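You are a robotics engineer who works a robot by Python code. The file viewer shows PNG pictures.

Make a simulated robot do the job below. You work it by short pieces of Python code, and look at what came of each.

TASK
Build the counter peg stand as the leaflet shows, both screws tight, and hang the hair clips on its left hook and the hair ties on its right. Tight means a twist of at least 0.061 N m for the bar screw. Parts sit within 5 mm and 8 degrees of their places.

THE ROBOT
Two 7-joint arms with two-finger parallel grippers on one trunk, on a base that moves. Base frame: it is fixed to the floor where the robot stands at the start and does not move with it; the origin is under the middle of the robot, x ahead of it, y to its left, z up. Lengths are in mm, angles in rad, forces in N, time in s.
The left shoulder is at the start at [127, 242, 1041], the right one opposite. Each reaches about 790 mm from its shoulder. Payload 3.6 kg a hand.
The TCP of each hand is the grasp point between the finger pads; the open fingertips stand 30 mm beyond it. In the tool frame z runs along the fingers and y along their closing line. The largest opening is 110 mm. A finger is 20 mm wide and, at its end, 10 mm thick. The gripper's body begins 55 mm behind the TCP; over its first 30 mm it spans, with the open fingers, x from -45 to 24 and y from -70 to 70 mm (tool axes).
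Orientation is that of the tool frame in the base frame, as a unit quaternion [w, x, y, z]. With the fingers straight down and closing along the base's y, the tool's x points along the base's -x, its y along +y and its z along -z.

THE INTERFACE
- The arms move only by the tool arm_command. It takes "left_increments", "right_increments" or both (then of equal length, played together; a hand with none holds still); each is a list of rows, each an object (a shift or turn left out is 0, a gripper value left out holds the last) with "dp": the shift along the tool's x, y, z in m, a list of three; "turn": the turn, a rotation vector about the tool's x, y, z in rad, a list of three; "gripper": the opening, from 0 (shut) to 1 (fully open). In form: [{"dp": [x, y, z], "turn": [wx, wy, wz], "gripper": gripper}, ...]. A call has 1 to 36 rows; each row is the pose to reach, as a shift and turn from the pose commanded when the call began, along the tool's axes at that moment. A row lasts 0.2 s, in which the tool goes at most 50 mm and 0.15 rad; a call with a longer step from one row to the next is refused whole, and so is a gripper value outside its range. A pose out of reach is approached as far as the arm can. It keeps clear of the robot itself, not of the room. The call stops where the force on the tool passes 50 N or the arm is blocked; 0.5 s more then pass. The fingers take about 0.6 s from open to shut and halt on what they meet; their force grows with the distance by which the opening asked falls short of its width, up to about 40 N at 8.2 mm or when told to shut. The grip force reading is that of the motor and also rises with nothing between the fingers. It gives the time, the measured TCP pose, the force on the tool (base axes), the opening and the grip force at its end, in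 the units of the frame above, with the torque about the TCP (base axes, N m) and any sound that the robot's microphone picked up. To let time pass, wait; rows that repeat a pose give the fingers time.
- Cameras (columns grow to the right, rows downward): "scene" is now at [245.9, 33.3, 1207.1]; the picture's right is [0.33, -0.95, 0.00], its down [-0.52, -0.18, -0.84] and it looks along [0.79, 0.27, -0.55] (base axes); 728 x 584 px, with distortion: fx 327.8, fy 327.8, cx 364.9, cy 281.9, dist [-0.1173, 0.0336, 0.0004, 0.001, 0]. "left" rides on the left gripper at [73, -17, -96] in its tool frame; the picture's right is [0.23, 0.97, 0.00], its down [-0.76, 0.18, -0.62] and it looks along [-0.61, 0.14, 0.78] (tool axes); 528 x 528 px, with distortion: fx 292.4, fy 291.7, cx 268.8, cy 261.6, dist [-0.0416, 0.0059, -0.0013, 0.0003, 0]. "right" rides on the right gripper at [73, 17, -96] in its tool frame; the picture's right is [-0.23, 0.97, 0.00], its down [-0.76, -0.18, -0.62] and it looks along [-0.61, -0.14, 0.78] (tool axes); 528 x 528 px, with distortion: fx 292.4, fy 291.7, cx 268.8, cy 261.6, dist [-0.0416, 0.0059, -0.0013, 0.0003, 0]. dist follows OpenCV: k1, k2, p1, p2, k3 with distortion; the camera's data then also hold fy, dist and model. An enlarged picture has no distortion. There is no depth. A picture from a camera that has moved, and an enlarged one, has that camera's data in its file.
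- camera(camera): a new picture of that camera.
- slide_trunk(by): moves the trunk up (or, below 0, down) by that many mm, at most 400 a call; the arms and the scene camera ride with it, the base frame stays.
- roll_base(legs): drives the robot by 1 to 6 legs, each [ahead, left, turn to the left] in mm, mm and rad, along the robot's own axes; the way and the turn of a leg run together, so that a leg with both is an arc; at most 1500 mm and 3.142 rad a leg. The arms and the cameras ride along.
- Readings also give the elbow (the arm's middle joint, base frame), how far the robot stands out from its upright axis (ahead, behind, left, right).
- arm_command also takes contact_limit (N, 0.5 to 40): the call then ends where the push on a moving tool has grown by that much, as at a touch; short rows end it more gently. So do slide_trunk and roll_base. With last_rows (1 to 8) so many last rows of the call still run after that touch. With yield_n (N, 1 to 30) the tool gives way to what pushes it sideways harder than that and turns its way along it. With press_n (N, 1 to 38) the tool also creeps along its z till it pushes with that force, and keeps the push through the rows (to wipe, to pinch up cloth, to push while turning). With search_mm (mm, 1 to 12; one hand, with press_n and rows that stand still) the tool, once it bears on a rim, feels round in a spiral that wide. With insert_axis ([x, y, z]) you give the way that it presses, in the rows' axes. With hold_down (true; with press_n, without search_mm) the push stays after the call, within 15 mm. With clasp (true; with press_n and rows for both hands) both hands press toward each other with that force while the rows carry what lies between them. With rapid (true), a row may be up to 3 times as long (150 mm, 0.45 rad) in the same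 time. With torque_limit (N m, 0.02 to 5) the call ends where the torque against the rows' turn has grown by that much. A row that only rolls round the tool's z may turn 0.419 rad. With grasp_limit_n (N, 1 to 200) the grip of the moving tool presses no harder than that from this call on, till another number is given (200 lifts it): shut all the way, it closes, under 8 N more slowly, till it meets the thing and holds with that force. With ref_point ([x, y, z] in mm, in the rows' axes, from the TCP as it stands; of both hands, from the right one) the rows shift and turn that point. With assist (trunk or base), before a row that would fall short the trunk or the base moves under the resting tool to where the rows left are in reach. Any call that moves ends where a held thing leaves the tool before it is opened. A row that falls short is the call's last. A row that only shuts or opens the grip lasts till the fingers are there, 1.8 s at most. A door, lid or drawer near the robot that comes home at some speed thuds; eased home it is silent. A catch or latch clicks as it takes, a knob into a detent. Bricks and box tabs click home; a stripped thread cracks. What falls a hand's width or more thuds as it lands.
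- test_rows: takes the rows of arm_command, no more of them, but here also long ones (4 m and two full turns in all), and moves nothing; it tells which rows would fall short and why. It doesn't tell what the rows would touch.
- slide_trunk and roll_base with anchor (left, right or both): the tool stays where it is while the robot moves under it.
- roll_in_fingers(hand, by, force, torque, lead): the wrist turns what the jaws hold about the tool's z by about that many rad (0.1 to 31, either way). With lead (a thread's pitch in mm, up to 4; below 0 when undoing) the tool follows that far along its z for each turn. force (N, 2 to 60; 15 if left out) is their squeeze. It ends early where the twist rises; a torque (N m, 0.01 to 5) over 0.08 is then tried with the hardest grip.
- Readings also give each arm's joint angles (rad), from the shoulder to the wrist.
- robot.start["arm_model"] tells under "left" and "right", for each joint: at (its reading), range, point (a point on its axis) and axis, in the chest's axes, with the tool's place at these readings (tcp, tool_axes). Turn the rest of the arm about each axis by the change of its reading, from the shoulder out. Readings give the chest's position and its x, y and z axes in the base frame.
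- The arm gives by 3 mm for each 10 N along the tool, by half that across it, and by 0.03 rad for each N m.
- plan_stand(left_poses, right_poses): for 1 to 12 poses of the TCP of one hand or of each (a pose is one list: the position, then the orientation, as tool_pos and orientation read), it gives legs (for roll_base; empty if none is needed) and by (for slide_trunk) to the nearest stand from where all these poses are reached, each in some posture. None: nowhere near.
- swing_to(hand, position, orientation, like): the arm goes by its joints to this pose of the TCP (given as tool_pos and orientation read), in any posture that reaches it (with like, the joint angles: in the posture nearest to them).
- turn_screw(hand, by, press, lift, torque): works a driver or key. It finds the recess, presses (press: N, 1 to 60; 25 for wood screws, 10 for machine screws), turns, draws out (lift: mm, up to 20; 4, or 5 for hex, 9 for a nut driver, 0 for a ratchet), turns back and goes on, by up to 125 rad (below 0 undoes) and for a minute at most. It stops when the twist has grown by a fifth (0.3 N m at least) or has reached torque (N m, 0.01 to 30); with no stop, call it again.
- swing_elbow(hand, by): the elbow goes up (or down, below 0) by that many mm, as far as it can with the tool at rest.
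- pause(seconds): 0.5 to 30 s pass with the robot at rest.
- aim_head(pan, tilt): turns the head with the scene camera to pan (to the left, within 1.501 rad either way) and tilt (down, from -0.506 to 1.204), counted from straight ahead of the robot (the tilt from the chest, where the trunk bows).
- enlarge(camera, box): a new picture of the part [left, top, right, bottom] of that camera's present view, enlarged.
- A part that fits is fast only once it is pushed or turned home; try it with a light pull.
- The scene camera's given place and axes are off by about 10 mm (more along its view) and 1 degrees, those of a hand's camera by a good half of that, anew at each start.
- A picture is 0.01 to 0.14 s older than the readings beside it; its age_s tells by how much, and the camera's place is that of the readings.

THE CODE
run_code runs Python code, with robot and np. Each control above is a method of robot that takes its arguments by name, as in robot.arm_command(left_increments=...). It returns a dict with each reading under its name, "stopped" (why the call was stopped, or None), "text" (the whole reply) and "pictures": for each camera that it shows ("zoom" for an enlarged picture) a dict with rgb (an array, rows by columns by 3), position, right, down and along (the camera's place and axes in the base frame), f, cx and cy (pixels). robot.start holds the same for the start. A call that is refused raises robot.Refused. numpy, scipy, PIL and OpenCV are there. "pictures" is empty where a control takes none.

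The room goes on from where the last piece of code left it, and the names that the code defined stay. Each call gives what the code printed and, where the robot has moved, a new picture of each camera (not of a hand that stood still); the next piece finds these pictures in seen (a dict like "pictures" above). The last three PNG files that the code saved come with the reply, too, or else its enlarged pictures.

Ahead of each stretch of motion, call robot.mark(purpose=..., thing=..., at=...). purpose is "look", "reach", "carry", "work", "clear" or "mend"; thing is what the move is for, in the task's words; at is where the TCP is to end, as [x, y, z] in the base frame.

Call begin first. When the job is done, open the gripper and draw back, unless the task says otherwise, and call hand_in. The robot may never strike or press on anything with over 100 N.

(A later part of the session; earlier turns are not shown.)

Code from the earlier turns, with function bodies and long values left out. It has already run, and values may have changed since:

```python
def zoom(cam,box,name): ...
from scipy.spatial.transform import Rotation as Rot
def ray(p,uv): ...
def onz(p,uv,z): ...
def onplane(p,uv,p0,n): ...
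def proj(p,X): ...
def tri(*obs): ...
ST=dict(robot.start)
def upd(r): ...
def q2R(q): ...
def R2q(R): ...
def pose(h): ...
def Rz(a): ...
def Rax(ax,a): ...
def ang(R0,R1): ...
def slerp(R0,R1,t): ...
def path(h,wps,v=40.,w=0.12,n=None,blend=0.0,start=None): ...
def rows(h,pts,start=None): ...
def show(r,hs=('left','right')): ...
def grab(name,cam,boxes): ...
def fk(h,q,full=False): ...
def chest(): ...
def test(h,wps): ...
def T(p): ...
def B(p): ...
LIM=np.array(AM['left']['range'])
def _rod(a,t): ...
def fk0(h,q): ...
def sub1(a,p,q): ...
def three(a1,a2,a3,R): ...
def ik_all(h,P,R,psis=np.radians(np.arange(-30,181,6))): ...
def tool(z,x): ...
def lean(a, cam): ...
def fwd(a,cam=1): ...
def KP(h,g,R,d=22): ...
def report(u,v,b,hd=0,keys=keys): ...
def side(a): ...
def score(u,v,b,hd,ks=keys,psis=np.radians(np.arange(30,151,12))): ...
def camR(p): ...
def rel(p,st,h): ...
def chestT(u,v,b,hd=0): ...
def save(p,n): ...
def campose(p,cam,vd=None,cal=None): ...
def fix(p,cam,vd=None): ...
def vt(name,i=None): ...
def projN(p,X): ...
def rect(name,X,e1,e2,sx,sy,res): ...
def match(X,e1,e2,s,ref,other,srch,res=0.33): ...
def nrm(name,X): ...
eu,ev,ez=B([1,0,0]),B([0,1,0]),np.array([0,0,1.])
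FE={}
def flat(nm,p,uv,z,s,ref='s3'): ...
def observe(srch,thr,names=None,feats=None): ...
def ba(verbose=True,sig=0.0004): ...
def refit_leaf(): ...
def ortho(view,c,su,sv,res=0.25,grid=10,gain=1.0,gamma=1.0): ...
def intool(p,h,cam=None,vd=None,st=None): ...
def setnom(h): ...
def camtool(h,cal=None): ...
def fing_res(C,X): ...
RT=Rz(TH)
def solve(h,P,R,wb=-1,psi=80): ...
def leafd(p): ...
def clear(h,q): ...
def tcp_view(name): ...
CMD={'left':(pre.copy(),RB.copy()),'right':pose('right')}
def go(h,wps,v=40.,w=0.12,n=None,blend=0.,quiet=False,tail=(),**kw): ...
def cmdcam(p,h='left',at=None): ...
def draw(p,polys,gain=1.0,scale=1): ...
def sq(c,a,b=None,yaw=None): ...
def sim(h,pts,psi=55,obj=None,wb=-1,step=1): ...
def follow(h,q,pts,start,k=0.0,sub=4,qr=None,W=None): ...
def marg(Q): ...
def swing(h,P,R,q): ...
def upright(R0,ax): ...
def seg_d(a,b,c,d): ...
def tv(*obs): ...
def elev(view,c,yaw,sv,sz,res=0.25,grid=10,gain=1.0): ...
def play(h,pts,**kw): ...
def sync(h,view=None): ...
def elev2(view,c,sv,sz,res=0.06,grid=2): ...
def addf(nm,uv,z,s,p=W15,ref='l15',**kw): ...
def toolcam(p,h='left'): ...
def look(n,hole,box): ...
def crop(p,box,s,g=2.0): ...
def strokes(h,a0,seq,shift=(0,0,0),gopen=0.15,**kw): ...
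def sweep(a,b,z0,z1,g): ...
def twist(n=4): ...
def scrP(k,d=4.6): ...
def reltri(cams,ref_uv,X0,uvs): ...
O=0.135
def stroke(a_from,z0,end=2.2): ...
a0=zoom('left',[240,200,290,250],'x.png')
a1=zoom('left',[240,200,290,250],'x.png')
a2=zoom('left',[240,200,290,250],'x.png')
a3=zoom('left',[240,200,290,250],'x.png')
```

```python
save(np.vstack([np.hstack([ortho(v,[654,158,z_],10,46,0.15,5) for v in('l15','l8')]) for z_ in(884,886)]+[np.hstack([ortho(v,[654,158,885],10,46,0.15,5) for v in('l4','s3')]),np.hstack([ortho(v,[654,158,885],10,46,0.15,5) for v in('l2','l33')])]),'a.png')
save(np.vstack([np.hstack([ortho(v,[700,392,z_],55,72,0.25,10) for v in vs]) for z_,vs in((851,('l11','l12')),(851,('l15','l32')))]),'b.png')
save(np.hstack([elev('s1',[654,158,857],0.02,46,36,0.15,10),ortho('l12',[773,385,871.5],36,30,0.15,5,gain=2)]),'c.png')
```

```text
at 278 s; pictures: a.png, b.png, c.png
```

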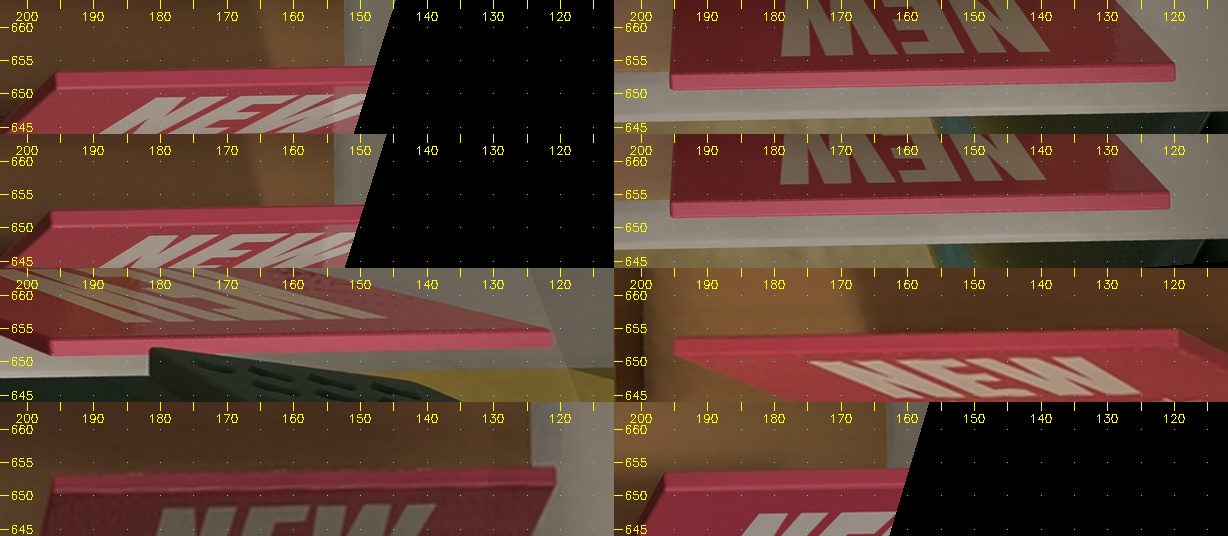

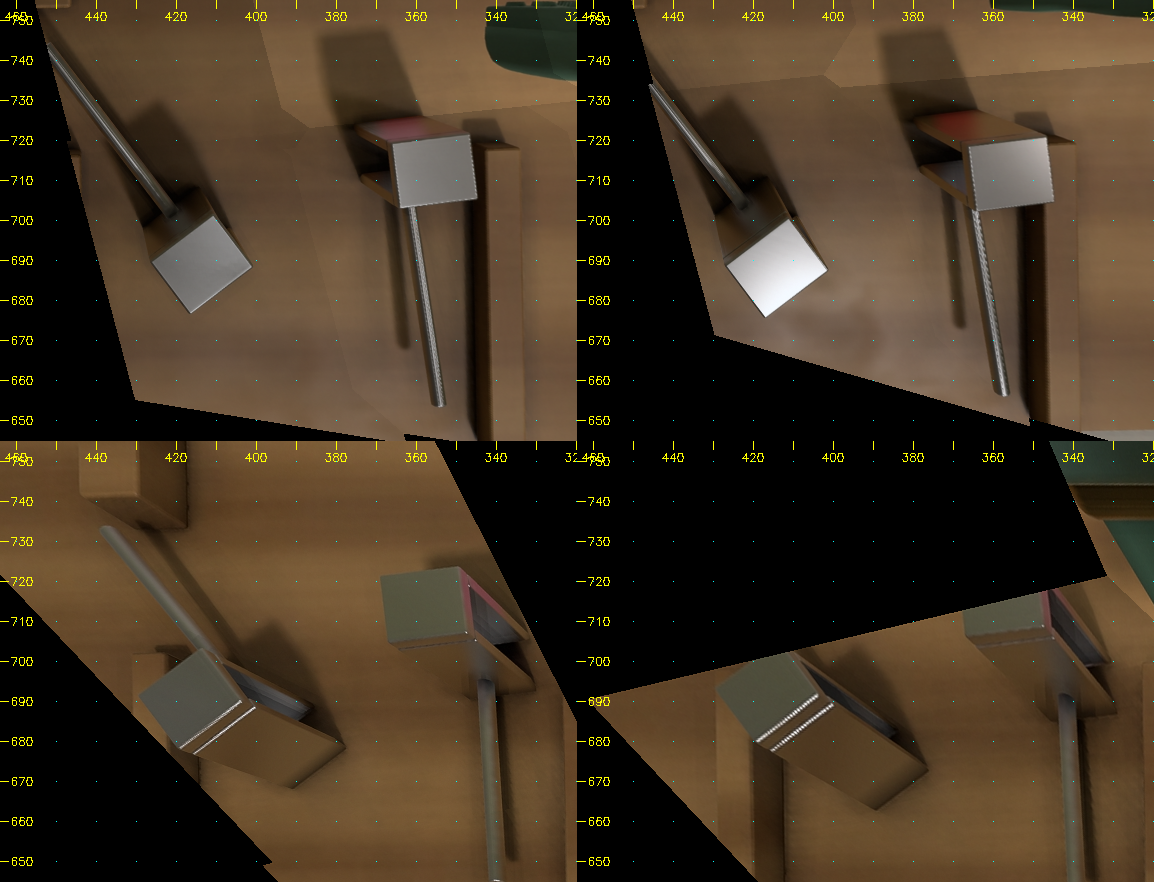

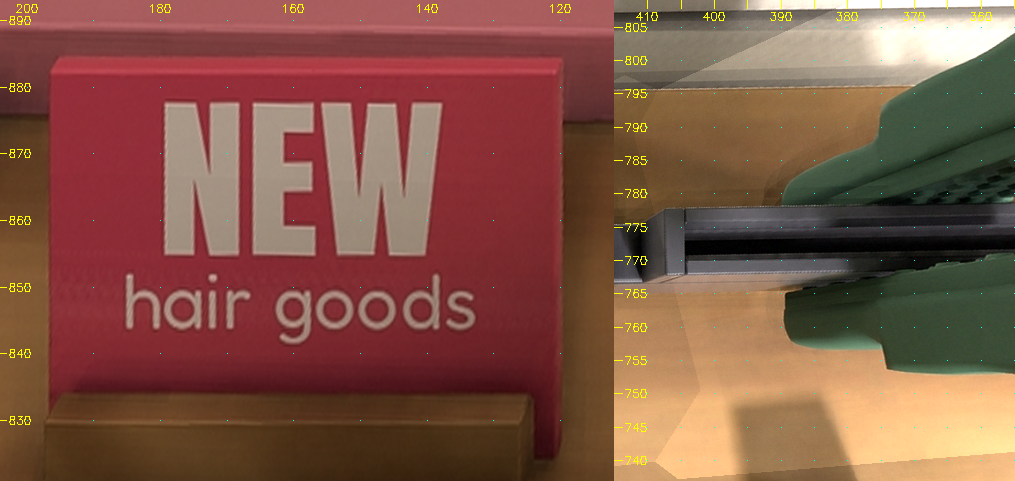

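```python
P,R=pose('left');CMD['left']=(P,R)
RH=RT@Rz(0.017)@lean(0,1);PH=B([652.6,157.9,896.0]);preH=PH+[0,0,32]
wps=[(P+[0,0,30],R,0.2),(B([850,-90,1085]),slerp(R,RH,0.7)),(B([700,120,985]),RH),(preH,RH)]
pts=[(p,R_,0.2) for p,R_,g in path('left',wps,40,0.125,None,0.9,start=(P,R))];Q=follow('left',ST['left_joint angles'],pts+[(PH,RH,0)],(P,R));print(len(pts),marg(Q),Q[-1],min(clear('left',q)[0] for q in Q))
print([T(p).round(0) for p,_,_ in pts])
RHp=RT@Rz(0.016)@lean(0,1);PHp=B([937.3,-112,1046+70+8])
w2=[(PH+[0,0,30],RH),(B([770,60,1070]),RH),(PHp+B([-45,25,18]),RHp),(PHp+[0,0,10],RHp),(PHp,RHp)]
p2=path('left',w2,38,0.125,None,0.9,start=(PH,RH));Q2=follow('left',Q[-1],p2,(PH,RH));print(len(p2),marg(Q2),Q2[-1])
print([T(p).round(0) for p,_,_ in p2])
t=robot.test_rows(left_increments=rows('left',pts[1::2]+[(PH,RH,0)]+p2,CMD['left']))['text'];print(t)
```

```text
17 (np.float64(0.09), 'row', 13, 'j', 4) [ 0.58  1.49 -1.53  2.29  1.02 -1.11  0.03] 150.32172860516133
[array([ 939., -231., 1083.]), array([ 927., -211., 1093.]), array([ 909., -184., 1092.]), array([ 891., -155., 1090.]), array([ 873., -127., 1088.]), array([ 855.,  -99., 1084.]), array([ 836.,  -71., 1075.]), array([ 816.,  -42., 1062.]), array([ 796.,  -14., 1049.]), array([ 776.,   14., 1035.]), array([ 756.,   42., 1022.]), array([ 735.,   70., 1009.]), array([715.,  98., 995.]), array([695., 122., 977.]), array([674., 141., 953.]), array([660., 152., 936.]), array([653., 158., 928.])]
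16 (np.float64(0.08), 'row', 3, 'j', 4) [ 1.42  0.48 -1.26  1.45  2.13 -2.18  0.33]
[array([653., 158., 913.]), array([666., 147., 941.]), array([685., 131., 965.]), array([704., 115., 989.]), array([ 724.,   99., 1013.]), array([ 743.,   82., 1037.]), array([ 763.,   65., 1060.]), array([ 783.,   44., 1077.]), array([ 804.,   19., 1090.]), array([ 825.,   -6., 1102.]), array([ 846.,  -31., 1115.]), array([ 867.,  -56., 1127.]), array([ 889.,  -80., 1136.]), array([ 915.,  -99., 1136.]), array([ 934., -110., 1132.]), array([ 937., -112., 1124.])]
every row is in reach
at 278 s; pictures: scene
```

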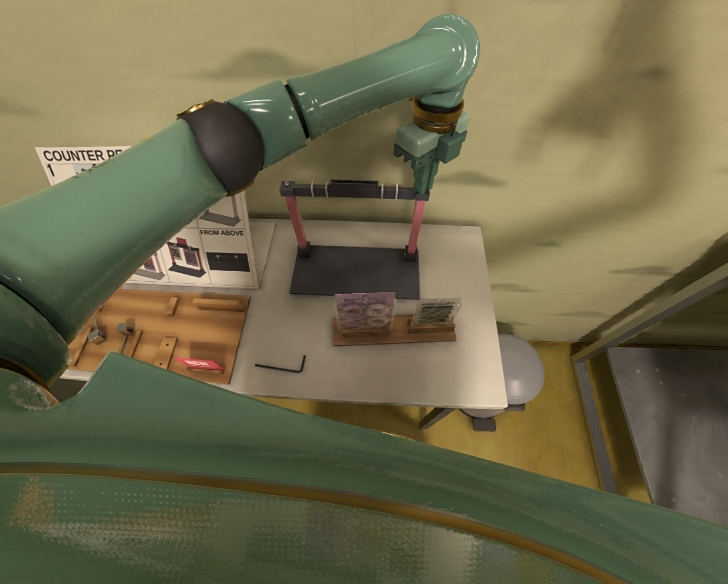

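```python
wps=[(P+[0,0,30],R,0.2),(B([855,-85,1085]),slerp(R,RH,0.7)),(B([725,140,975]),RH),(preH+B([10,0,12]),RH),(preH,RH)]
pts=[(p,R_,0.2) for p,R_,g in path('left',wps,40,0.125,None,0.9,start=(P,R))];Q=follow('left',ST['left_joint angles'],pts,(P,R));print(marg(Q))
robot.mark(purpose="clear",thing="second screw",at=[float(x) for x in P+[0,0,30]])
r=play('left',[(P,R,0.2)])
robot.mark(purpose="reach",thing="header card",at=[float(x) for x in PH])
r=play('left',pts)
TL41=grab('l41','left',[[190,130,340,280],[190,0,390,200],[170,180,350,360],[328,0,528,200],[328,150,528,350]])
T41=grab('s41','scene',[[255,155,335,219],[315,155,395,219],[385,155,465,219],[270,220,391,317],[135,135,256,232],[215,315,336,412]])
observe(2.5,0.88,names=['s41'],feats=[k for k in FE if k.startswith(('leaf','tray','key','plate'))]);ba(False)
print(T(tcp_view('l41')[0]))
save(np.vstack([ortho('l41',[654,158,884.3],14,46,0.12,5)]),'a.png')
save(np.vstack([ortho('s41',[937,-112,1034.3],22,140,0.22,5,gain=2),ortho('s41',[937,-112,1046],22,140,0.22,5,gain=2)]),'b.png')
```

```text
(np.float64(0.13), 'row', 15, 'j', 4)
stopped: None t 278.9
left [965.9, -48.0, 1067.2] [0.004, 0.89, 0.455, -0.001] F [0.0, 0.4, 0.3] T [-0.02, -0.02, 0.02] w 22.1 0.1 q [1.312, 0.089, -1.196, 1.063, 1.847, -2.096, -0.593] el [761.7, 156.7, 1230.4]
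  table [ 939.45 -229.56 1067.2 ] err [-0.05  1.84  1.2 ] rot mrad [-0.   -0.01 -1.78]
   ["left joints allow a turn about the tool's z of: [2.443, -4.189]"]
stopped: None t 282.7
left [610.2, 280.2, 929.8] [0.003, 0.631, 0.775, 0.003] F [-0.1, -0.8, -0.4] T [0.03, 0.01, -0.02] w 22.1 0.1 q [0.607, 1.574, -1.487, 2.391, 1.101, -1.159, 0.017] el [480.0, 469.5, 1296.0]
  table [652.14 159.92 929.8 ] err [-0.46  2.02  1.8 ] rot mrad [-0.73 -8.46 -2.88]
   ["left joints allow a turn about the tool's z of: [2.967, -2.967]"]
cost 97.5 n 232 median mm 0.09
scene [  0.66   0.83   5.02   9.93 -12.43  -6.11] [0.9  0.93 0.99 1.32 1.35 1.29]
left [ 2.18 -0.6  -2.86  3.97  6.78 -7.23] [0.42 0.43 0.66 1.12 1.31 1.33]
right [ 0.49 -2.87  6.87  1.93 -7.49  5.46] [2.07 2.3  1.84 3.2  3.18 2.07]
[651.3  161.13 930.64]
at 283 s; pictures: scene, left, a.png, b.png
```

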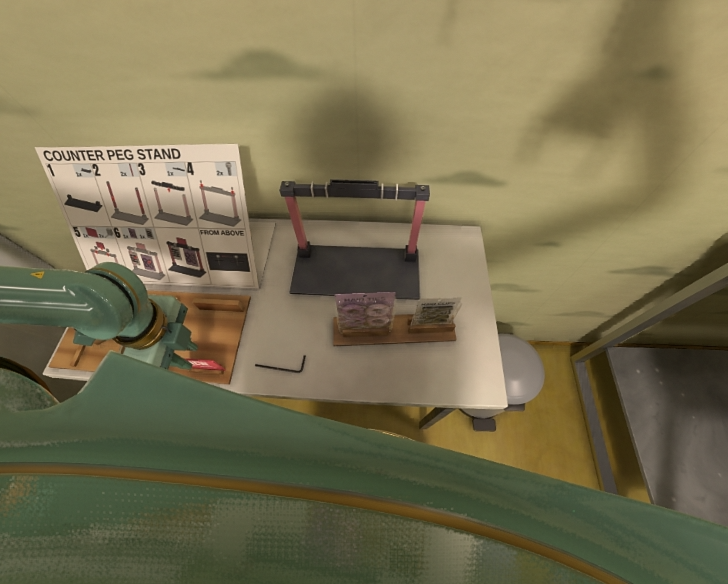

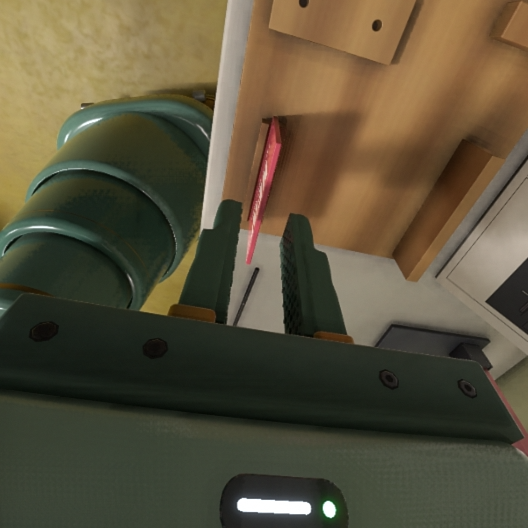

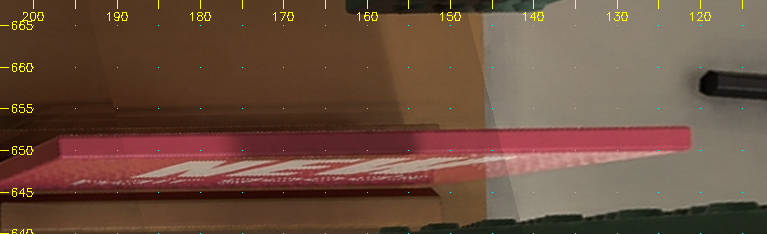

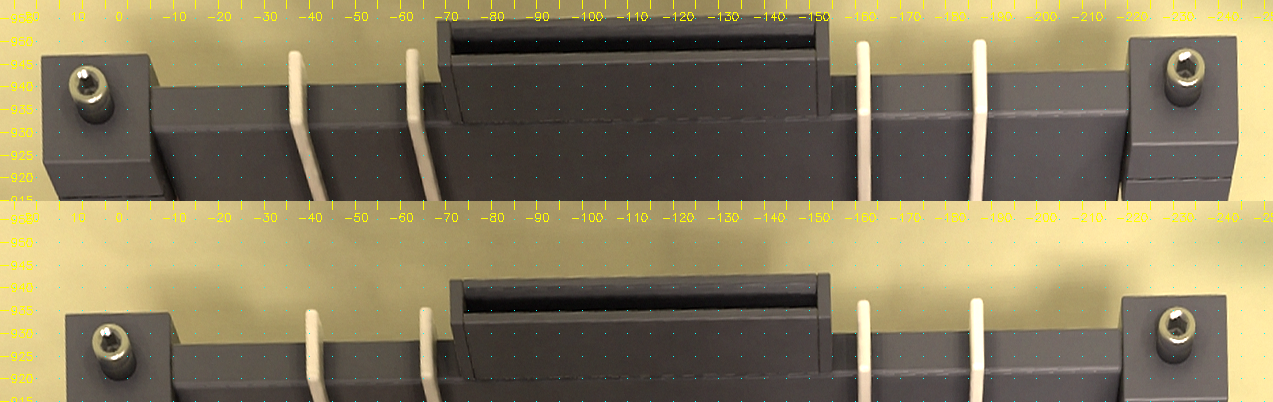

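```python
Pt,Rt=tcp_view('l41');CMD['left']=(Pt,slerp(Rt,pose('left')[1],0.5))
PH=B([650.9,159.0,896.0])
r=go('left',[(PH,RH,0.13)],v=12,tail=(0.0,))
TL42=grab('l42','left',[[190,130,340,280],[190,0,390,200],[170,180,350,360],[328,0,528,200]])
Pt,Rt=tcp_view('l42');print(T(Pt),1000*T(Rot.from_matrix(Rt@RH.T).as_rotvec()))
save(np.vstack([ortho('l42',[654,170,884.3],14,46,0.12,5)]),'a.png')
```

```text
stopped: None t 284.7
left [611.7, 278.7, 894.8] [-0.003, 0.631, 0.776, -0.003] F [-1.1, -0.1, 0.0] T [-0.02, 0.05, 0.02] w 1.4 39.5 q [0.569, 1.482, -1.508, 2.285, 1.044, -1.121, 0.019] el [493.2, 466.4, 1271.5]
  table [653.33 158.16 894.8 ] err [ 2.43 -0.84 -1.2 ] rot mrad [ 0.73  8.45 -1.61]
   ["left joints allow a turn about the tool's z of: [2.967, -2.967]"]
[653.49 158.17 896.96] [-0.2   8.71 -3.04]
at 285 s; pictures: scene, left, a.png
```

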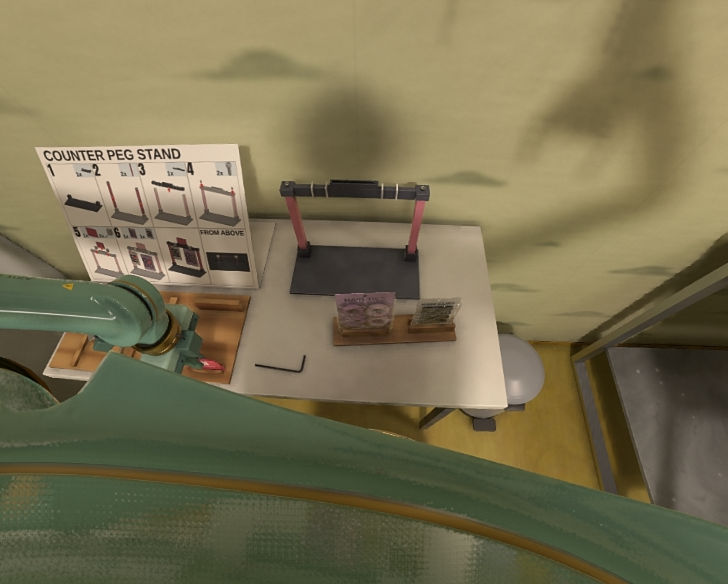

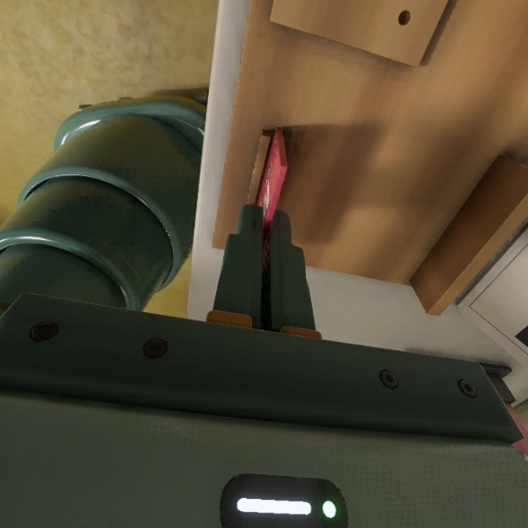

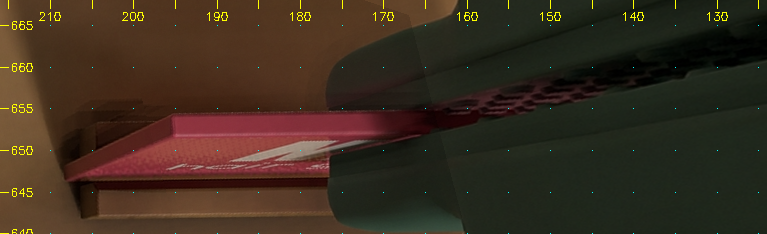

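```python
P,R=CMD['left'];CMD['left']=(P+B([1.2,0,0]),Rax(ev,0.004)@R);P,R=CMD['left']
RHp=RT@Rz(0.017)@lean(0,1);PHp=B([937.4,-111.5,1046+69.7+7])
w2=[(P+[0,0,32],R),(B([800,90,1055]),RH),(PHp+B([-45,25,18]),RHp),(PHp+[0,0,10],RHp),(PHp,RHp)]
p2=[(P+[0,0,7],R,0.0)]+path('left',w2,38,0.125,None,0.8,start=(P,R));print(marg(follow('left',ST['left_joint angles'],p2,(P,R))),[T(p).round(0) for p,_,_ in p2[:4]])
robot.mark(purpose="carry",thing="header card into the slot",at=[float(x) for x in PHp-[0,0,19]])
r=play('left',p2)
TL43=grab('l43','left',[[230,80,330,180],[190,130,340,280],[190,0,390,200]])
T43=grab('s43','scene',[[315,145,395,209]])
save(TL43[0],'a.png');save(T43[0],'b.png');print(T(tcp_view('l43')[0]))
```

```text
(np.float64(0.13), 'row', 2, 'j', 4) [array([652., 159., 903.]), array([652., 159., 914.]), array([668., 151., 941.]), array([693., 140., 963.])]
stopped: None t 288.6
left [942.8, 66.2, 1122.2] [0.0, 0.631, 0.776, 0.002] F [0.4, 0.1, -0.2] T [0.02, 0.01, -0.01] w 1.4 40.6 q [1.424, 0.478, -1.276, 1.445, 2.121, -2.171, 0.316] el [750.4, 271.2, 1268.1]
  table [ 938.34 -113.05 1122.2 ] err [ 0.94 -1.55 -0.5 ] rot mrad [ 2.57 -3.06 -1.61]
   ["left joints allow a turn about the tool's z of: [3.665, -3.316]"]
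[ 938.03 -112.61 1122.3 ]
at 289 s; pictures: scene, left, a.png, b.png
```

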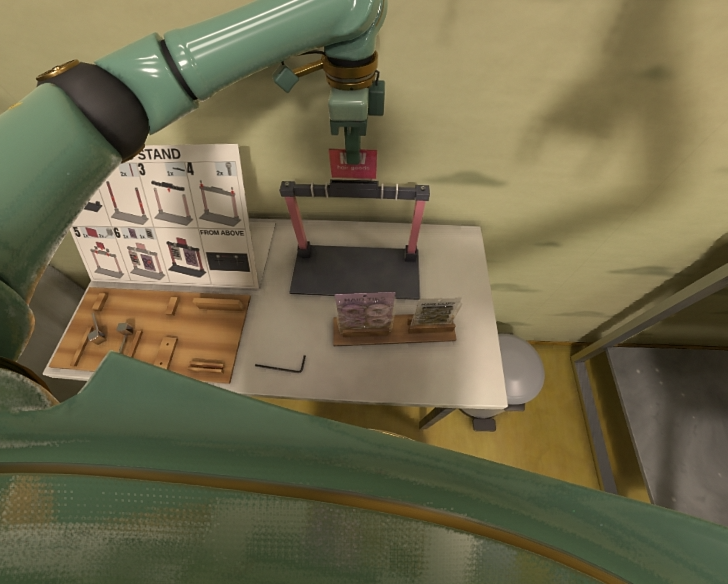

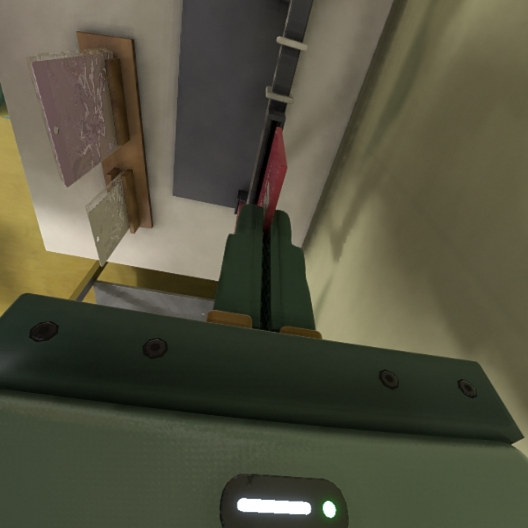

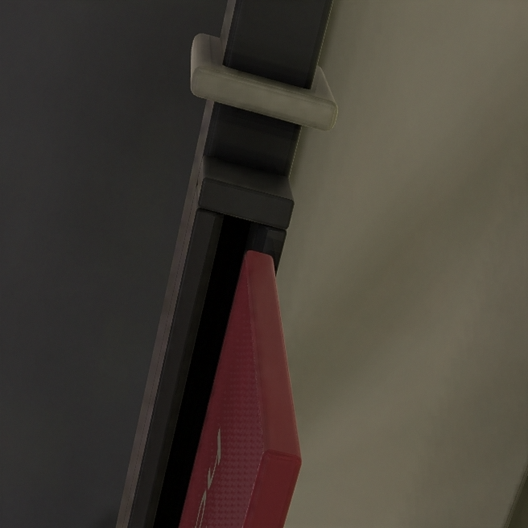

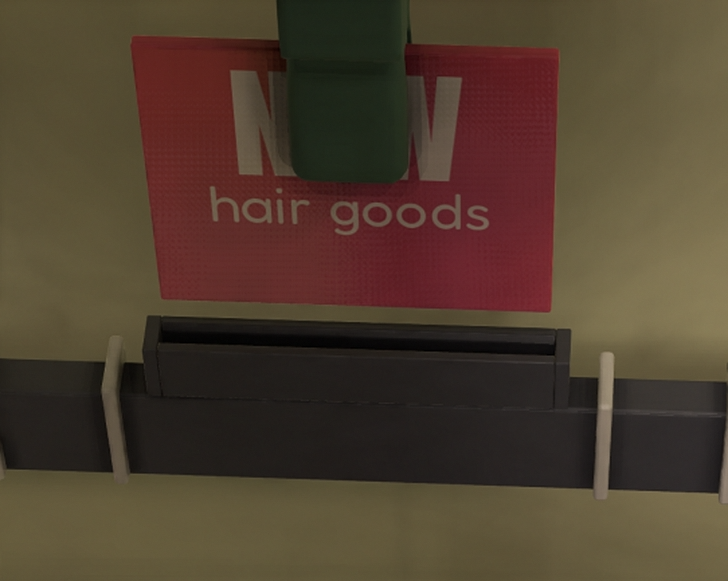

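```python
cams=[vt('l43',0),vt('s43',0)]
X0=tri(*zip(cams,[(243,219),(159.5,331)]));print(T(X0[0]),X0[1])
d=reltri(cams,[(243,219),(159.5,331)],X0[0],[(260,254),(161.5,293.5)]);print(d)
z0=X0[0][2];s=cams[1]
sl,sr=T(onz(s,(159.5,331),z0)),T(onz(s,(556.5,342),z0));cl,cr=T(onz(s,(161,298),z0+d[0][2])),T(onz(s,(551,311),z0+d[0][2]));print(sl,sr,cl,cr,(cl+cr)/2-(sl+sr)/2+[1.4,0,0])
print('yaw slot',np.arctan2((sr-sl)[0],-(sr-sl)[1]),'card',np.arctan2((cr-cl)[0],-(cr-cl)[1]))
```

```text
[ 935.68  -73.74 1047.57] [0.42, 0.42]
(array([ 1.86, -1.03,  7.81]), [0.12, 0.12])
[ 935.95  -74.1  1047.57] [ 937.73 -151.83 1047.57] [ 936.49  -75.09 1055.38] [ 937.58 -150.59 1055.38] [1.6  0.13 7.81]
yaw slot 0.02288966256643115 card 0.014399827768383062
at 289 s; pictures: none, as the robot has not moved
```

```python
P,R=CMD['left'];R1=Rz(0.008)@R;P1=P+B([-2.0,0,-2.5])
robot.mark(purpose="work",thing="slide the header card into the slot",at=[float(x) for x in P1-[0,0,17]])
r=play('left',[(P1,R1,0.0)]+[(P1-[0,0,d],R1,0.0) for d in np.arange(2.5,23,2.5)],contact_limit=5)
T44=grab('s44','scene',[[315,145,395,209]]);TL44=grab('l44','left',[[230,80,330,180]])
save(TL44[0],'a.png');save(T44[0],'b.png');print(T(tcp_view('l44')[0]))
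```

```text
stopped: stopped in row 10 (left hand): the force on the tool changed by as much as was asked; the commanded pose now lies on the row's line, as far along as the tool got t 291.1
left [942.1, 65.5, 1103.0] [0.0, 0.627, 0.779, 0.001] F [-0.1, -0.1, 1.3] T [0.0, -0.01, -0.01] w 1.4 39.8 q [1.384, 0.476, -1.276, 1.447, 2.065, -2.133, 0.302] el [745.7, 274.9, 1256.0]
  table [ 937.52 -113.6  1103.  ] err [ 2.12 -2.1   5.3 ] rot mrad [ 1.29 -1.53  0.38]
   ["left joints allow a turn about the tool's z of: [3.665, -3.316]", "stopped in row 10 (left hand): the force on the tool changed by as much as was asked; the commanded pose now lies on the row's line, as far along as the tool got"]
[ 937.16 -113.72 1102.81]
at 291 s; pictures: scene, left, a.png, b.png
```

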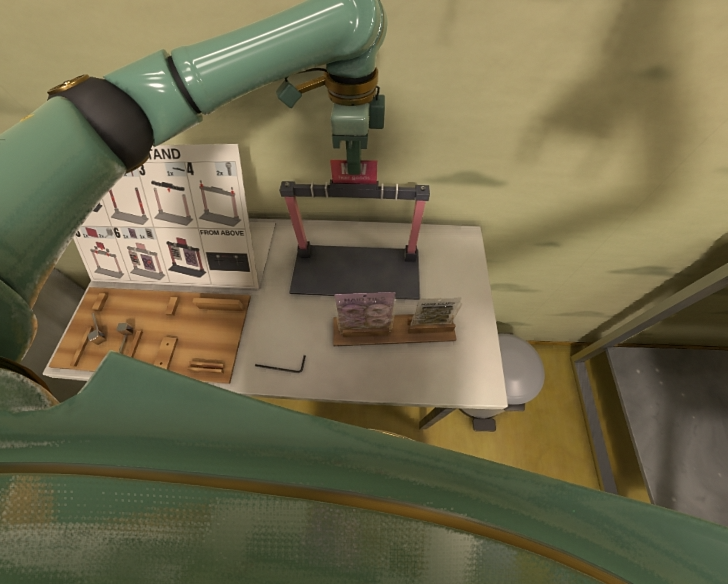

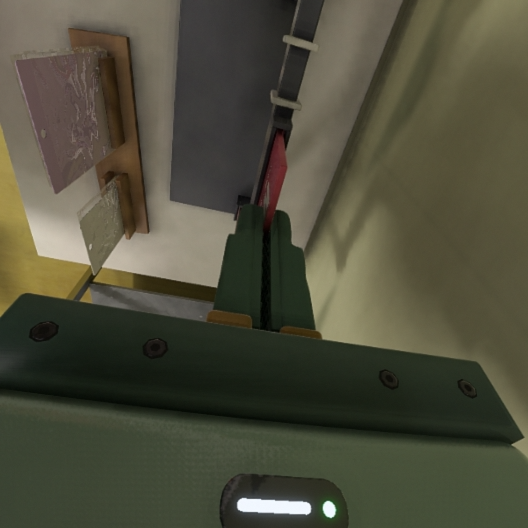

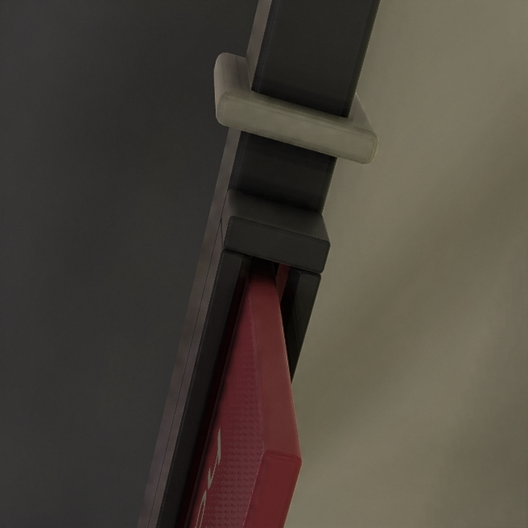

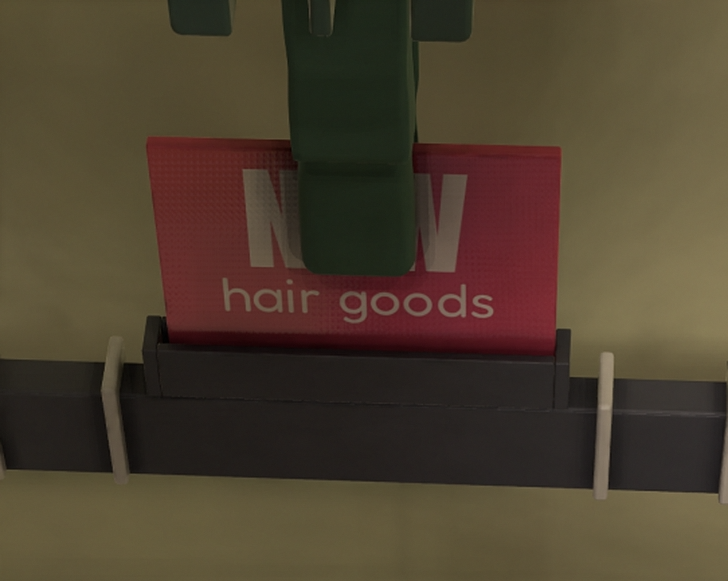

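```python
P,R=CMD['left']
def RY(a): return RT@Rz(a)@lean(0,1)   # a=0: camera on the left
hk={1:(np.array([689.8,413.9,853.0]),0.646),2:(np.array([712.8,356.3,853.0]),0.11)}
aK=hk[1][1]+np.pi;RK=RY(aK);PK=B(hk[1][0])+[0,0,30-12];preK=PK+[0,0,30]
wps=[(P+[0,0,32],R,0.2),(B([850,20,1110]),RY(aK*0.25),0.28),(B([770,220,1030]),RY(aK*0.6)),(preK+B([5,-25,35]),RY(aK*0.93)),(preK,RK)]
pts=[(p,R_,max(g,0.2)) for p,R_,g in path('left',wps,40,0.135,None,0.9,start=(P,R))];Q=follow('left',ST['left_joint angles'],pts+[(PK,RK,0)],(P,R));print(len(pts),marg(Q),Q[-1],min(clear('left',q)[0] for q in Q))
print(max(ang(a[1],b[1]) for a,b in zip(pts,pts[1:])),[T(p).round(0) for p,_,_ in pts[:8]])
seatL=np.array([936.3,-50.0,1034.3]);seatR=np.array([938.4,-174.5,1034.3])
RKp=RY(0.017);PKp=B(seatL)+[0,0,27+18+8]
w2=[(PK+[0,0,35],RK),(B([760,260,1000]),RY(aK*0.65)),(B([845,70,1095]),RY(aK*0.25)),(PKp+B([-20,15,25]),RKp),(PKp,RKp)]
p2=path('left',w2,38,0.135,None,0.9,start=(PK,RK));Q2=follow('left',Q[-1],p2,(PK,RK));print(len(p2),marg(Q2),Q2[-1],min(clear('left',q)[0] for q in Q2))
t=robot.test_rows(left_increments=rows('left',pts[1::2]+[(PK,RK,0)]+p2[1::2]+[p2[-1]],CMD['left']))['text'];print(t)
```

```text
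31 (np.float64(0.34), 'row', 14, 'j', 4) [ 1.06  1.64 -2.04  1.51  1.92 -0.62  2.32] 117.93544037172364
0.13119372632227108 [array([ 937., -113., 1121.]), array([ 929., -100., 1131.]), array([ 917.,  -82., 1129.]), array([ 904.,  -63., 1125.]), array([ 892.,  -44., 1122.]), array([ 879.,  -25., 1118.]), array([ 867.,   -6., 1115.]), array([ 855.,   13., 1111.])]
32 (np.float64(0.38), 'row', 16, 'j', 4) [ 1.39  0.66 -1.35  1.55  2.05 -2.01  0.17] 94.76955057438798
left hand would fall short: row 13, 14, 15, 16, 17, 18, 19, 20 (row 13: joint 6, 7 at its end (1 is at the shoulder); short by 7.0 mm and 0.785 rad; another posture of the arm reaches the last pose; with assist the robot looks for a place from which the rows are in reach)
at 291 s; pictures: scene
```

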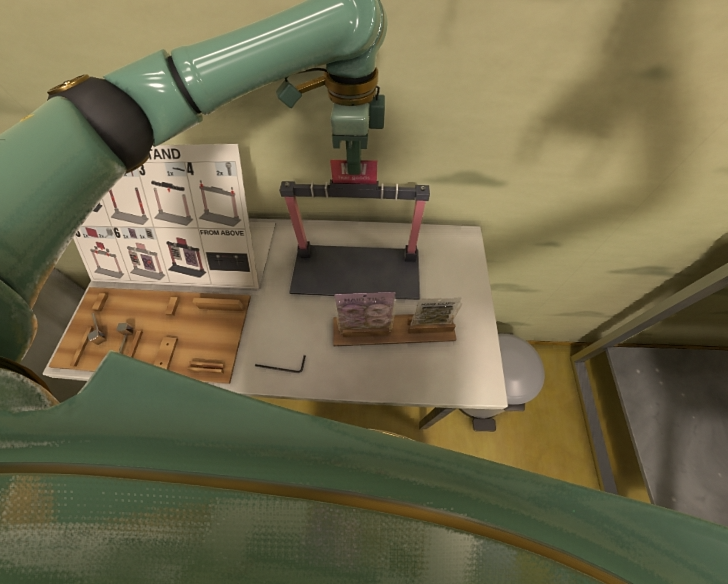

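```python
import inspect
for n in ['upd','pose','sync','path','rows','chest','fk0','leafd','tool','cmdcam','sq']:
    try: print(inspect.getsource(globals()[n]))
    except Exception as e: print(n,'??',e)
print(LIM)
r=robot.camera(camera='scene'); save(r['pictures']['scene'],'a.png')
r=robot.camera(camera='left'); save(r['pictures']['left'],'b.png')
print(ST['text'])
```

```text
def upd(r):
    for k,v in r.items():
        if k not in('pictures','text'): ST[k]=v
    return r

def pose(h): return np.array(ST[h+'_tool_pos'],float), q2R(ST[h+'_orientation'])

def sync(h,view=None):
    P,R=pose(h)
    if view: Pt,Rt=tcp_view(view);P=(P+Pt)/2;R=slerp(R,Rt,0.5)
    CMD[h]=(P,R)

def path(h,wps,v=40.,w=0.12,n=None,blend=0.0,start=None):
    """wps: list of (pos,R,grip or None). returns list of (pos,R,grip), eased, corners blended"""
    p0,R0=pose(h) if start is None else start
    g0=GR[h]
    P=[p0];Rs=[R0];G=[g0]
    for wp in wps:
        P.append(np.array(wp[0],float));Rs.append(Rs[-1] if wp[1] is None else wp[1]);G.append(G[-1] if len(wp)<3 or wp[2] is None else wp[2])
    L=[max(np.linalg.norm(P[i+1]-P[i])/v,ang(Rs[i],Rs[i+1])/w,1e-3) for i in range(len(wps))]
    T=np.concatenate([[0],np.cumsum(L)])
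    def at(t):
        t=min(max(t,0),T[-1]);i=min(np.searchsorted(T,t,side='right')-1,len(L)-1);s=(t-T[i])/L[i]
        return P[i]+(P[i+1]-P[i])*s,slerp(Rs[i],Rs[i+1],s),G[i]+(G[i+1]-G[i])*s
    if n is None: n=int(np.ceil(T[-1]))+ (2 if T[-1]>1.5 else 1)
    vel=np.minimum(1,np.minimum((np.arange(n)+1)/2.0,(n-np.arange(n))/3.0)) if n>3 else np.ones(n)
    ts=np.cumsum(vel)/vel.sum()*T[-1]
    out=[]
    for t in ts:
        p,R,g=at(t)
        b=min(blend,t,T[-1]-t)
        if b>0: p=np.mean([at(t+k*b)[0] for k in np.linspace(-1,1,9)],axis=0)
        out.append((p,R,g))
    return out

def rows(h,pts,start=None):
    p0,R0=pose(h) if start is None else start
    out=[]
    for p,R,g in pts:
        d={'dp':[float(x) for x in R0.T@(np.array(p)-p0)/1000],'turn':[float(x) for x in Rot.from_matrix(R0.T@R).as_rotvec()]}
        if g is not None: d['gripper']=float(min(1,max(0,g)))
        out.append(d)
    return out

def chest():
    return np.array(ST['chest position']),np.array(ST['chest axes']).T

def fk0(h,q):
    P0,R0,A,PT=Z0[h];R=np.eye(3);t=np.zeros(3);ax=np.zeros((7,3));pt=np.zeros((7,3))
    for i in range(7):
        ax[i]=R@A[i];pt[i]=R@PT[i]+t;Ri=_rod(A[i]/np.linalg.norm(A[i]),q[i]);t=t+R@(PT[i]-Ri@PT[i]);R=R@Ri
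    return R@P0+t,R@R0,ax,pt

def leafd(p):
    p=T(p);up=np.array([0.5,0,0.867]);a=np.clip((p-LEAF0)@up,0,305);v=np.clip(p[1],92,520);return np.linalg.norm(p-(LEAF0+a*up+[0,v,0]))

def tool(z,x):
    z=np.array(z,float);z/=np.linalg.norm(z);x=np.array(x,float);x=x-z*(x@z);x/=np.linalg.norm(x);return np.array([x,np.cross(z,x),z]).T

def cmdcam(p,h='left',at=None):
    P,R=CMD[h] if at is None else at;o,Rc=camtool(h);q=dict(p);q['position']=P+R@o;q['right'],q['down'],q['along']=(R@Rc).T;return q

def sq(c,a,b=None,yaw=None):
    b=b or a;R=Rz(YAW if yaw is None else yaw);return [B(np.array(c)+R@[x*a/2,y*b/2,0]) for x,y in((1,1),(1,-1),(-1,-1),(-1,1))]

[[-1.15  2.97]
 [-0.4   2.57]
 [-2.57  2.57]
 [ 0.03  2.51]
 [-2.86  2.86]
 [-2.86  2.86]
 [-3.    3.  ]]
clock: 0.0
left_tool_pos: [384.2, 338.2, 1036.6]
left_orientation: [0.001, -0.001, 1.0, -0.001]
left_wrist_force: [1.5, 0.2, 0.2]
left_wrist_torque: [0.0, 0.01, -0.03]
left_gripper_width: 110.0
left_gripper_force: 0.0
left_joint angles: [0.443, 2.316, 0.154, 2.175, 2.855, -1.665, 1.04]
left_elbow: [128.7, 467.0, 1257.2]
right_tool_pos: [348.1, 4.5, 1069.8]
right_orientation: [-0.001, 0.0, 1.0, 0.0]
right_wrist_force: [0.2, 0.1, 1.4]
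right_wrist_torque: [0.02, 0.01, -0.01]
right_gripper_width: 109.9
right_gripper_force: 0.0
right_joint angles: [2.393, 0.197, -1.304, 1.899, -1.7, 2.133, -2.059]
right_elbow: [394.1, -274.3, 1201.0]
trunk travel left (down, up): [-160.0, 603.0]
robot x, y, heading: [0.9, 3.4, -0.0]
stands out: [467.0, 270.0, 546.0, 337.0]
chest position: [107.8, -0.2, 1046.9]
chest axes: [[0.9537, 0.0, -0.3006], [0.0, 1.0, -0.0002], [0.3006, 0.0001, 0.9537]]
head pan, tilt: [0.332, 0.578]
at 291 s; pictures: a.png, b.png
```

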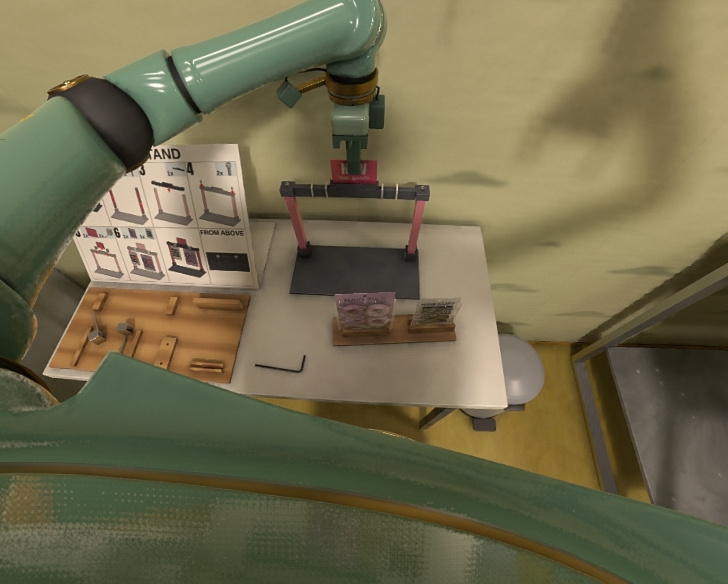

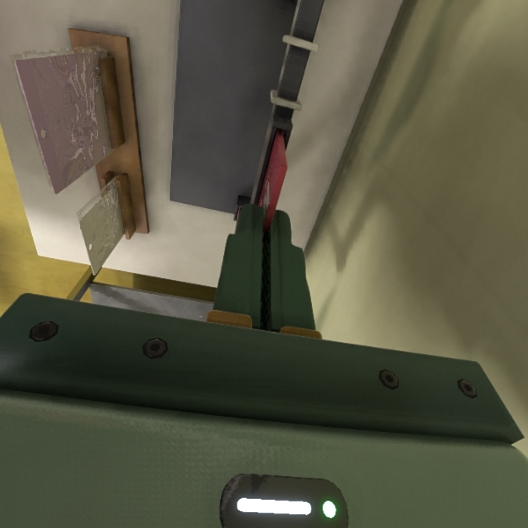

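```python
zoom('scene',[70,300,160,372],'a.png')
zoom('scene',[70,215,260,295],'b.png')
zoom('scene',[320,270,470,360],'c.png')
print({k:v for k,v in ST.items() if k in('left_joint angles','left_tool_pos','left_elbow','chest position','chest axes','robot x, y, heading','trunk travel left (down, up)')})
print(aK, T(PK), T(preK), T(PKp))
```

```text
{'left_tool_pos': [942.1, 65.5, 1103.0], 'left_joint angles': [1.384, 0.476, -1.276, 1.447, 2.065, -2.133, 0.302], 'left_elbow': [745.7, 274.9, 1256.0], 'trunk travel left (down, up)': [-433.0, 330.0], 'robot x, y, heading': [423.4, -84.2, -0.005], 'chest position': [442.8, -83.4, 1319.5], 'chest axes': [[0.9985, -0.0014, -0.0552], [0.0014, 1.0, 0.0], [0.0552, -0.0001, 0.9985]]}
3.787592653589793 [689.8 413.9 871. ] [689.8 413.9 901. ] [ 936.3  -50.  1087.3]
at 291 s; pictures: a.png, b.png, c.png
```

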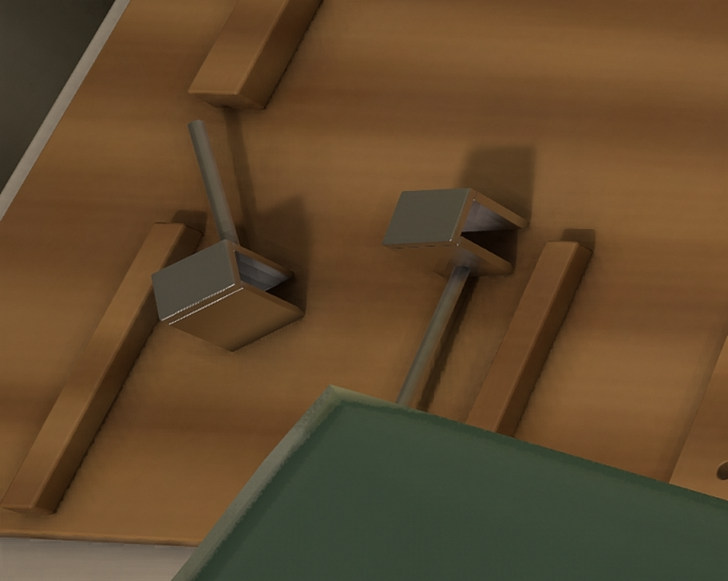

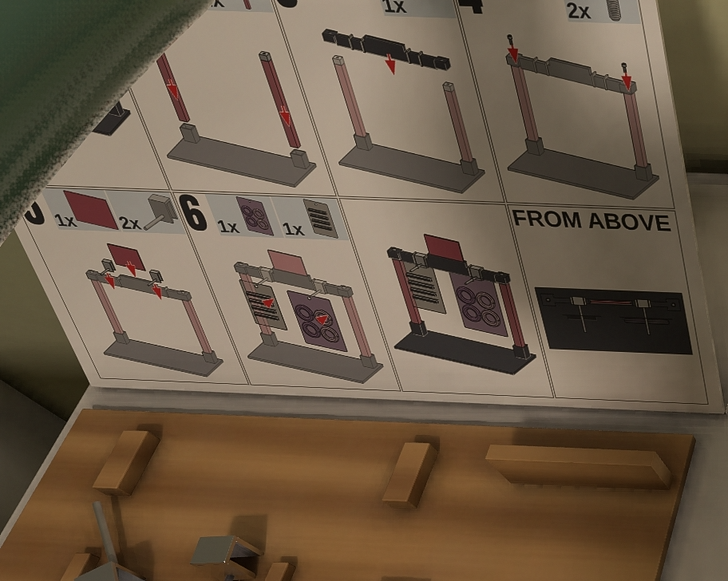

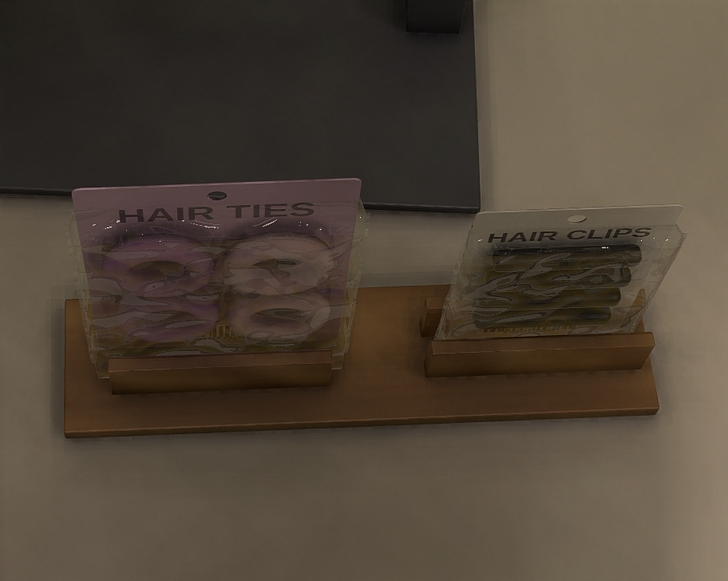

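```python
P0,R0=CMD['left']
print(T(P0))
def TT(wps,h='left'):
    r=robot.test_rows(**{h+'_increments':rows(h,[(p,R,None) for p,R in wps],CMD[h])});print(r['text'][:900]);return r
up=np.array([0,0,1.])
H2=hk[2][0]+[0,0,18];H1=hk[1][0]+[0,0,18]
chain=[(P0+35*up,R0),(B([850,120,1120]),RY(0.06)),(B(H2+[0,0,60]),RY(0.11)),(B(H2),RY(0.11)),(B(H2+[0,0,60]),RY(0.11)),(B([850,120,1090]),RY(0.06)),
 (B(seatL+[0,0,53]),RY(0.017)),(B(seatL+[0,0,21]),RY(0.017)),(B(seatL+[0,0,60]),RY(0.017)),(B([850,120,1090]),RY(0.2)),(B(H1+[0,0,60]),RY(0.646)),(B(H1),RY(0.646)),(B(H1+[0,0,70]),RY(0.646)),
 (B([730,280,1030]),RY(-0.3)),(B([790,120,1110]),RY(-1.3)),(B([850,-50,1140]),RY(-2.3)),(B([900,-174,1120]),RY(-3.0)),(B(seatR+[0,0,53]),RY(0.017-np.pi)),(B(seatR+[0,0,21]),RY(0.017-np.pi))]
for k in (4,8,12,len(chain)):
    try: TT(chain[:k])
    except Exception as e: print(k,e)
Q=follow('left',ST['left_joint angles'],[(p,R,None) for p,R in chain],CMD['left'],sub=12)
for q in Q: print(np.round(q,2),np.round(clear('left',q)[0]),np.round(clear('left',q)[1]))
```

```text
[ 937.52 -113.6  1103.  ]
every row is in reach
every row is in reach
every row is in reach
every row is in reach
[ 1.46  0.48 -1.29  1.45  2.17 -2.19  0.35] 185.0 1103.0
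[ 1.24  1.26 -1.15  2.02  2.18 -2.05  0.1 ] 113.0 1085.0
[ 0.77  1.76 -1.58  1.81  1.73 -0.83 -0.98] 129.0 896.0
[ 0.72  1.6  -1.65  1.65  1.66 -0.68 -1.  ] 100.0 836.0
[ 0.77  1.76 -1.58  1.81  1.73 -0.83 -0.98] 129.0 896.0
[ 1.15  1.26 -1.14  2.01  2.07 -1.96  0.04] 92.0 1055.0
[ 1.31  0.65 -1.24  1.55  2.04 -2.1   0.2 ] 113.0 1052.0
[ 1.24  0.64 -1.23  1.53  1.95 -2.04  0.15] 92.0 1020.0
[ 1.33  0.65 -1.24  1.56  2.06 -2.12  0.22] 118.0 1059.0
[ 1.16  1.26 -1.16  2.01  2.07 -1.96  0.18] 92.0 1055.0
[ 0.78  1.8  -1.66  1.66  1.93 -0.75 -0.77] 153.0 896.0
[ 0.74  1.63 -1.75  1.51  1.94 -0.6  -0.84] 123.0 836.0
[ 0.78  1.82 -1.64  1.68  1.94 -0.78 -0.76] 158.0 906.0
[ 0.85  1.87 -1.32  2.14  1.81 -1.22 -1.02] 169.0 995.0
[ 1.03  1.39 -0.99  2.25  2.14 -1.99 -1.19] 155.0 1075.0
[ 1.26  0.73 -1.08  1.95  2.34 -2.43 -1.62] 170.0 1105.0
[ 1.19  0.24 -0.94  1.49  2.17 -2.67 -2.27] 193.0 1085.0
[ 1.07  0.1  -0.71  1.28  1.88 -2.72 -2.62] 194.0 1052.0
[ 0.99  0.06 -0.64  1.25  1.68 -2.63 -2.76] 194.0 1020.0
at 291 s; pictures: scene
```

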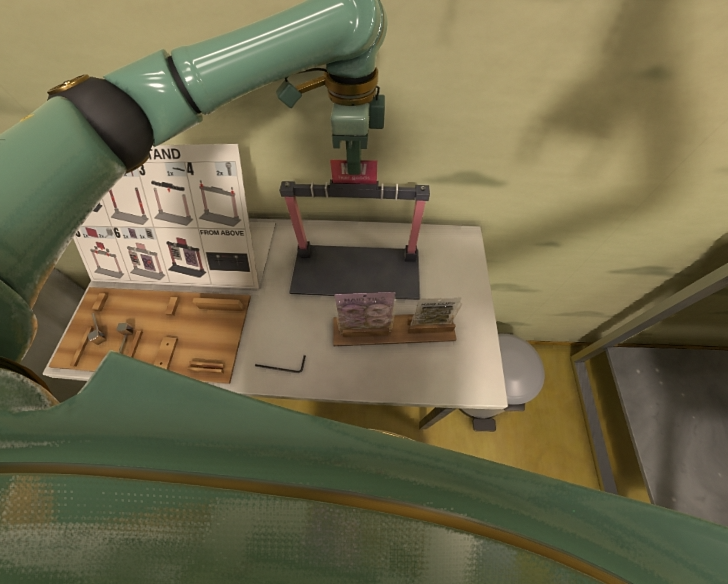

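```python
h='left';P0,R0=CMD[h]
robot.mark(purpose='clear',thing='header card',at=[float(x) for x in P0+36*up])
r=play(h,[(P0,R0,0.18),(P0,R0,0.18),(P0+8*up,R0,0.18),(P0+22*up,R0,0.18),(P0+36*up,R0,0.2)])
```

```text
stopped: None t 292.9
left [940.5, 67.0, 1138.8] [0.001, 0.627, 0.779, 0.001] F [0.9, -0.1, -0.2] T [0.01, 0.08, 0.02] w 22.0 0.0 q [1.468, 0.485, -1.293, 1.456, 2.168, -2.183, 0.347] el [749.9, 279.4, 1283.4]
  table [ 936.23 -111.83 1138.8 ] err [-1.29  1.78 -0.2 ] rot mrad [-1.53 -1.29 -0.  ]
   ["left joints allow a turn about the tool's z of: [3.665, -3.316]"]
at 293 s; pictures: scene, left
```

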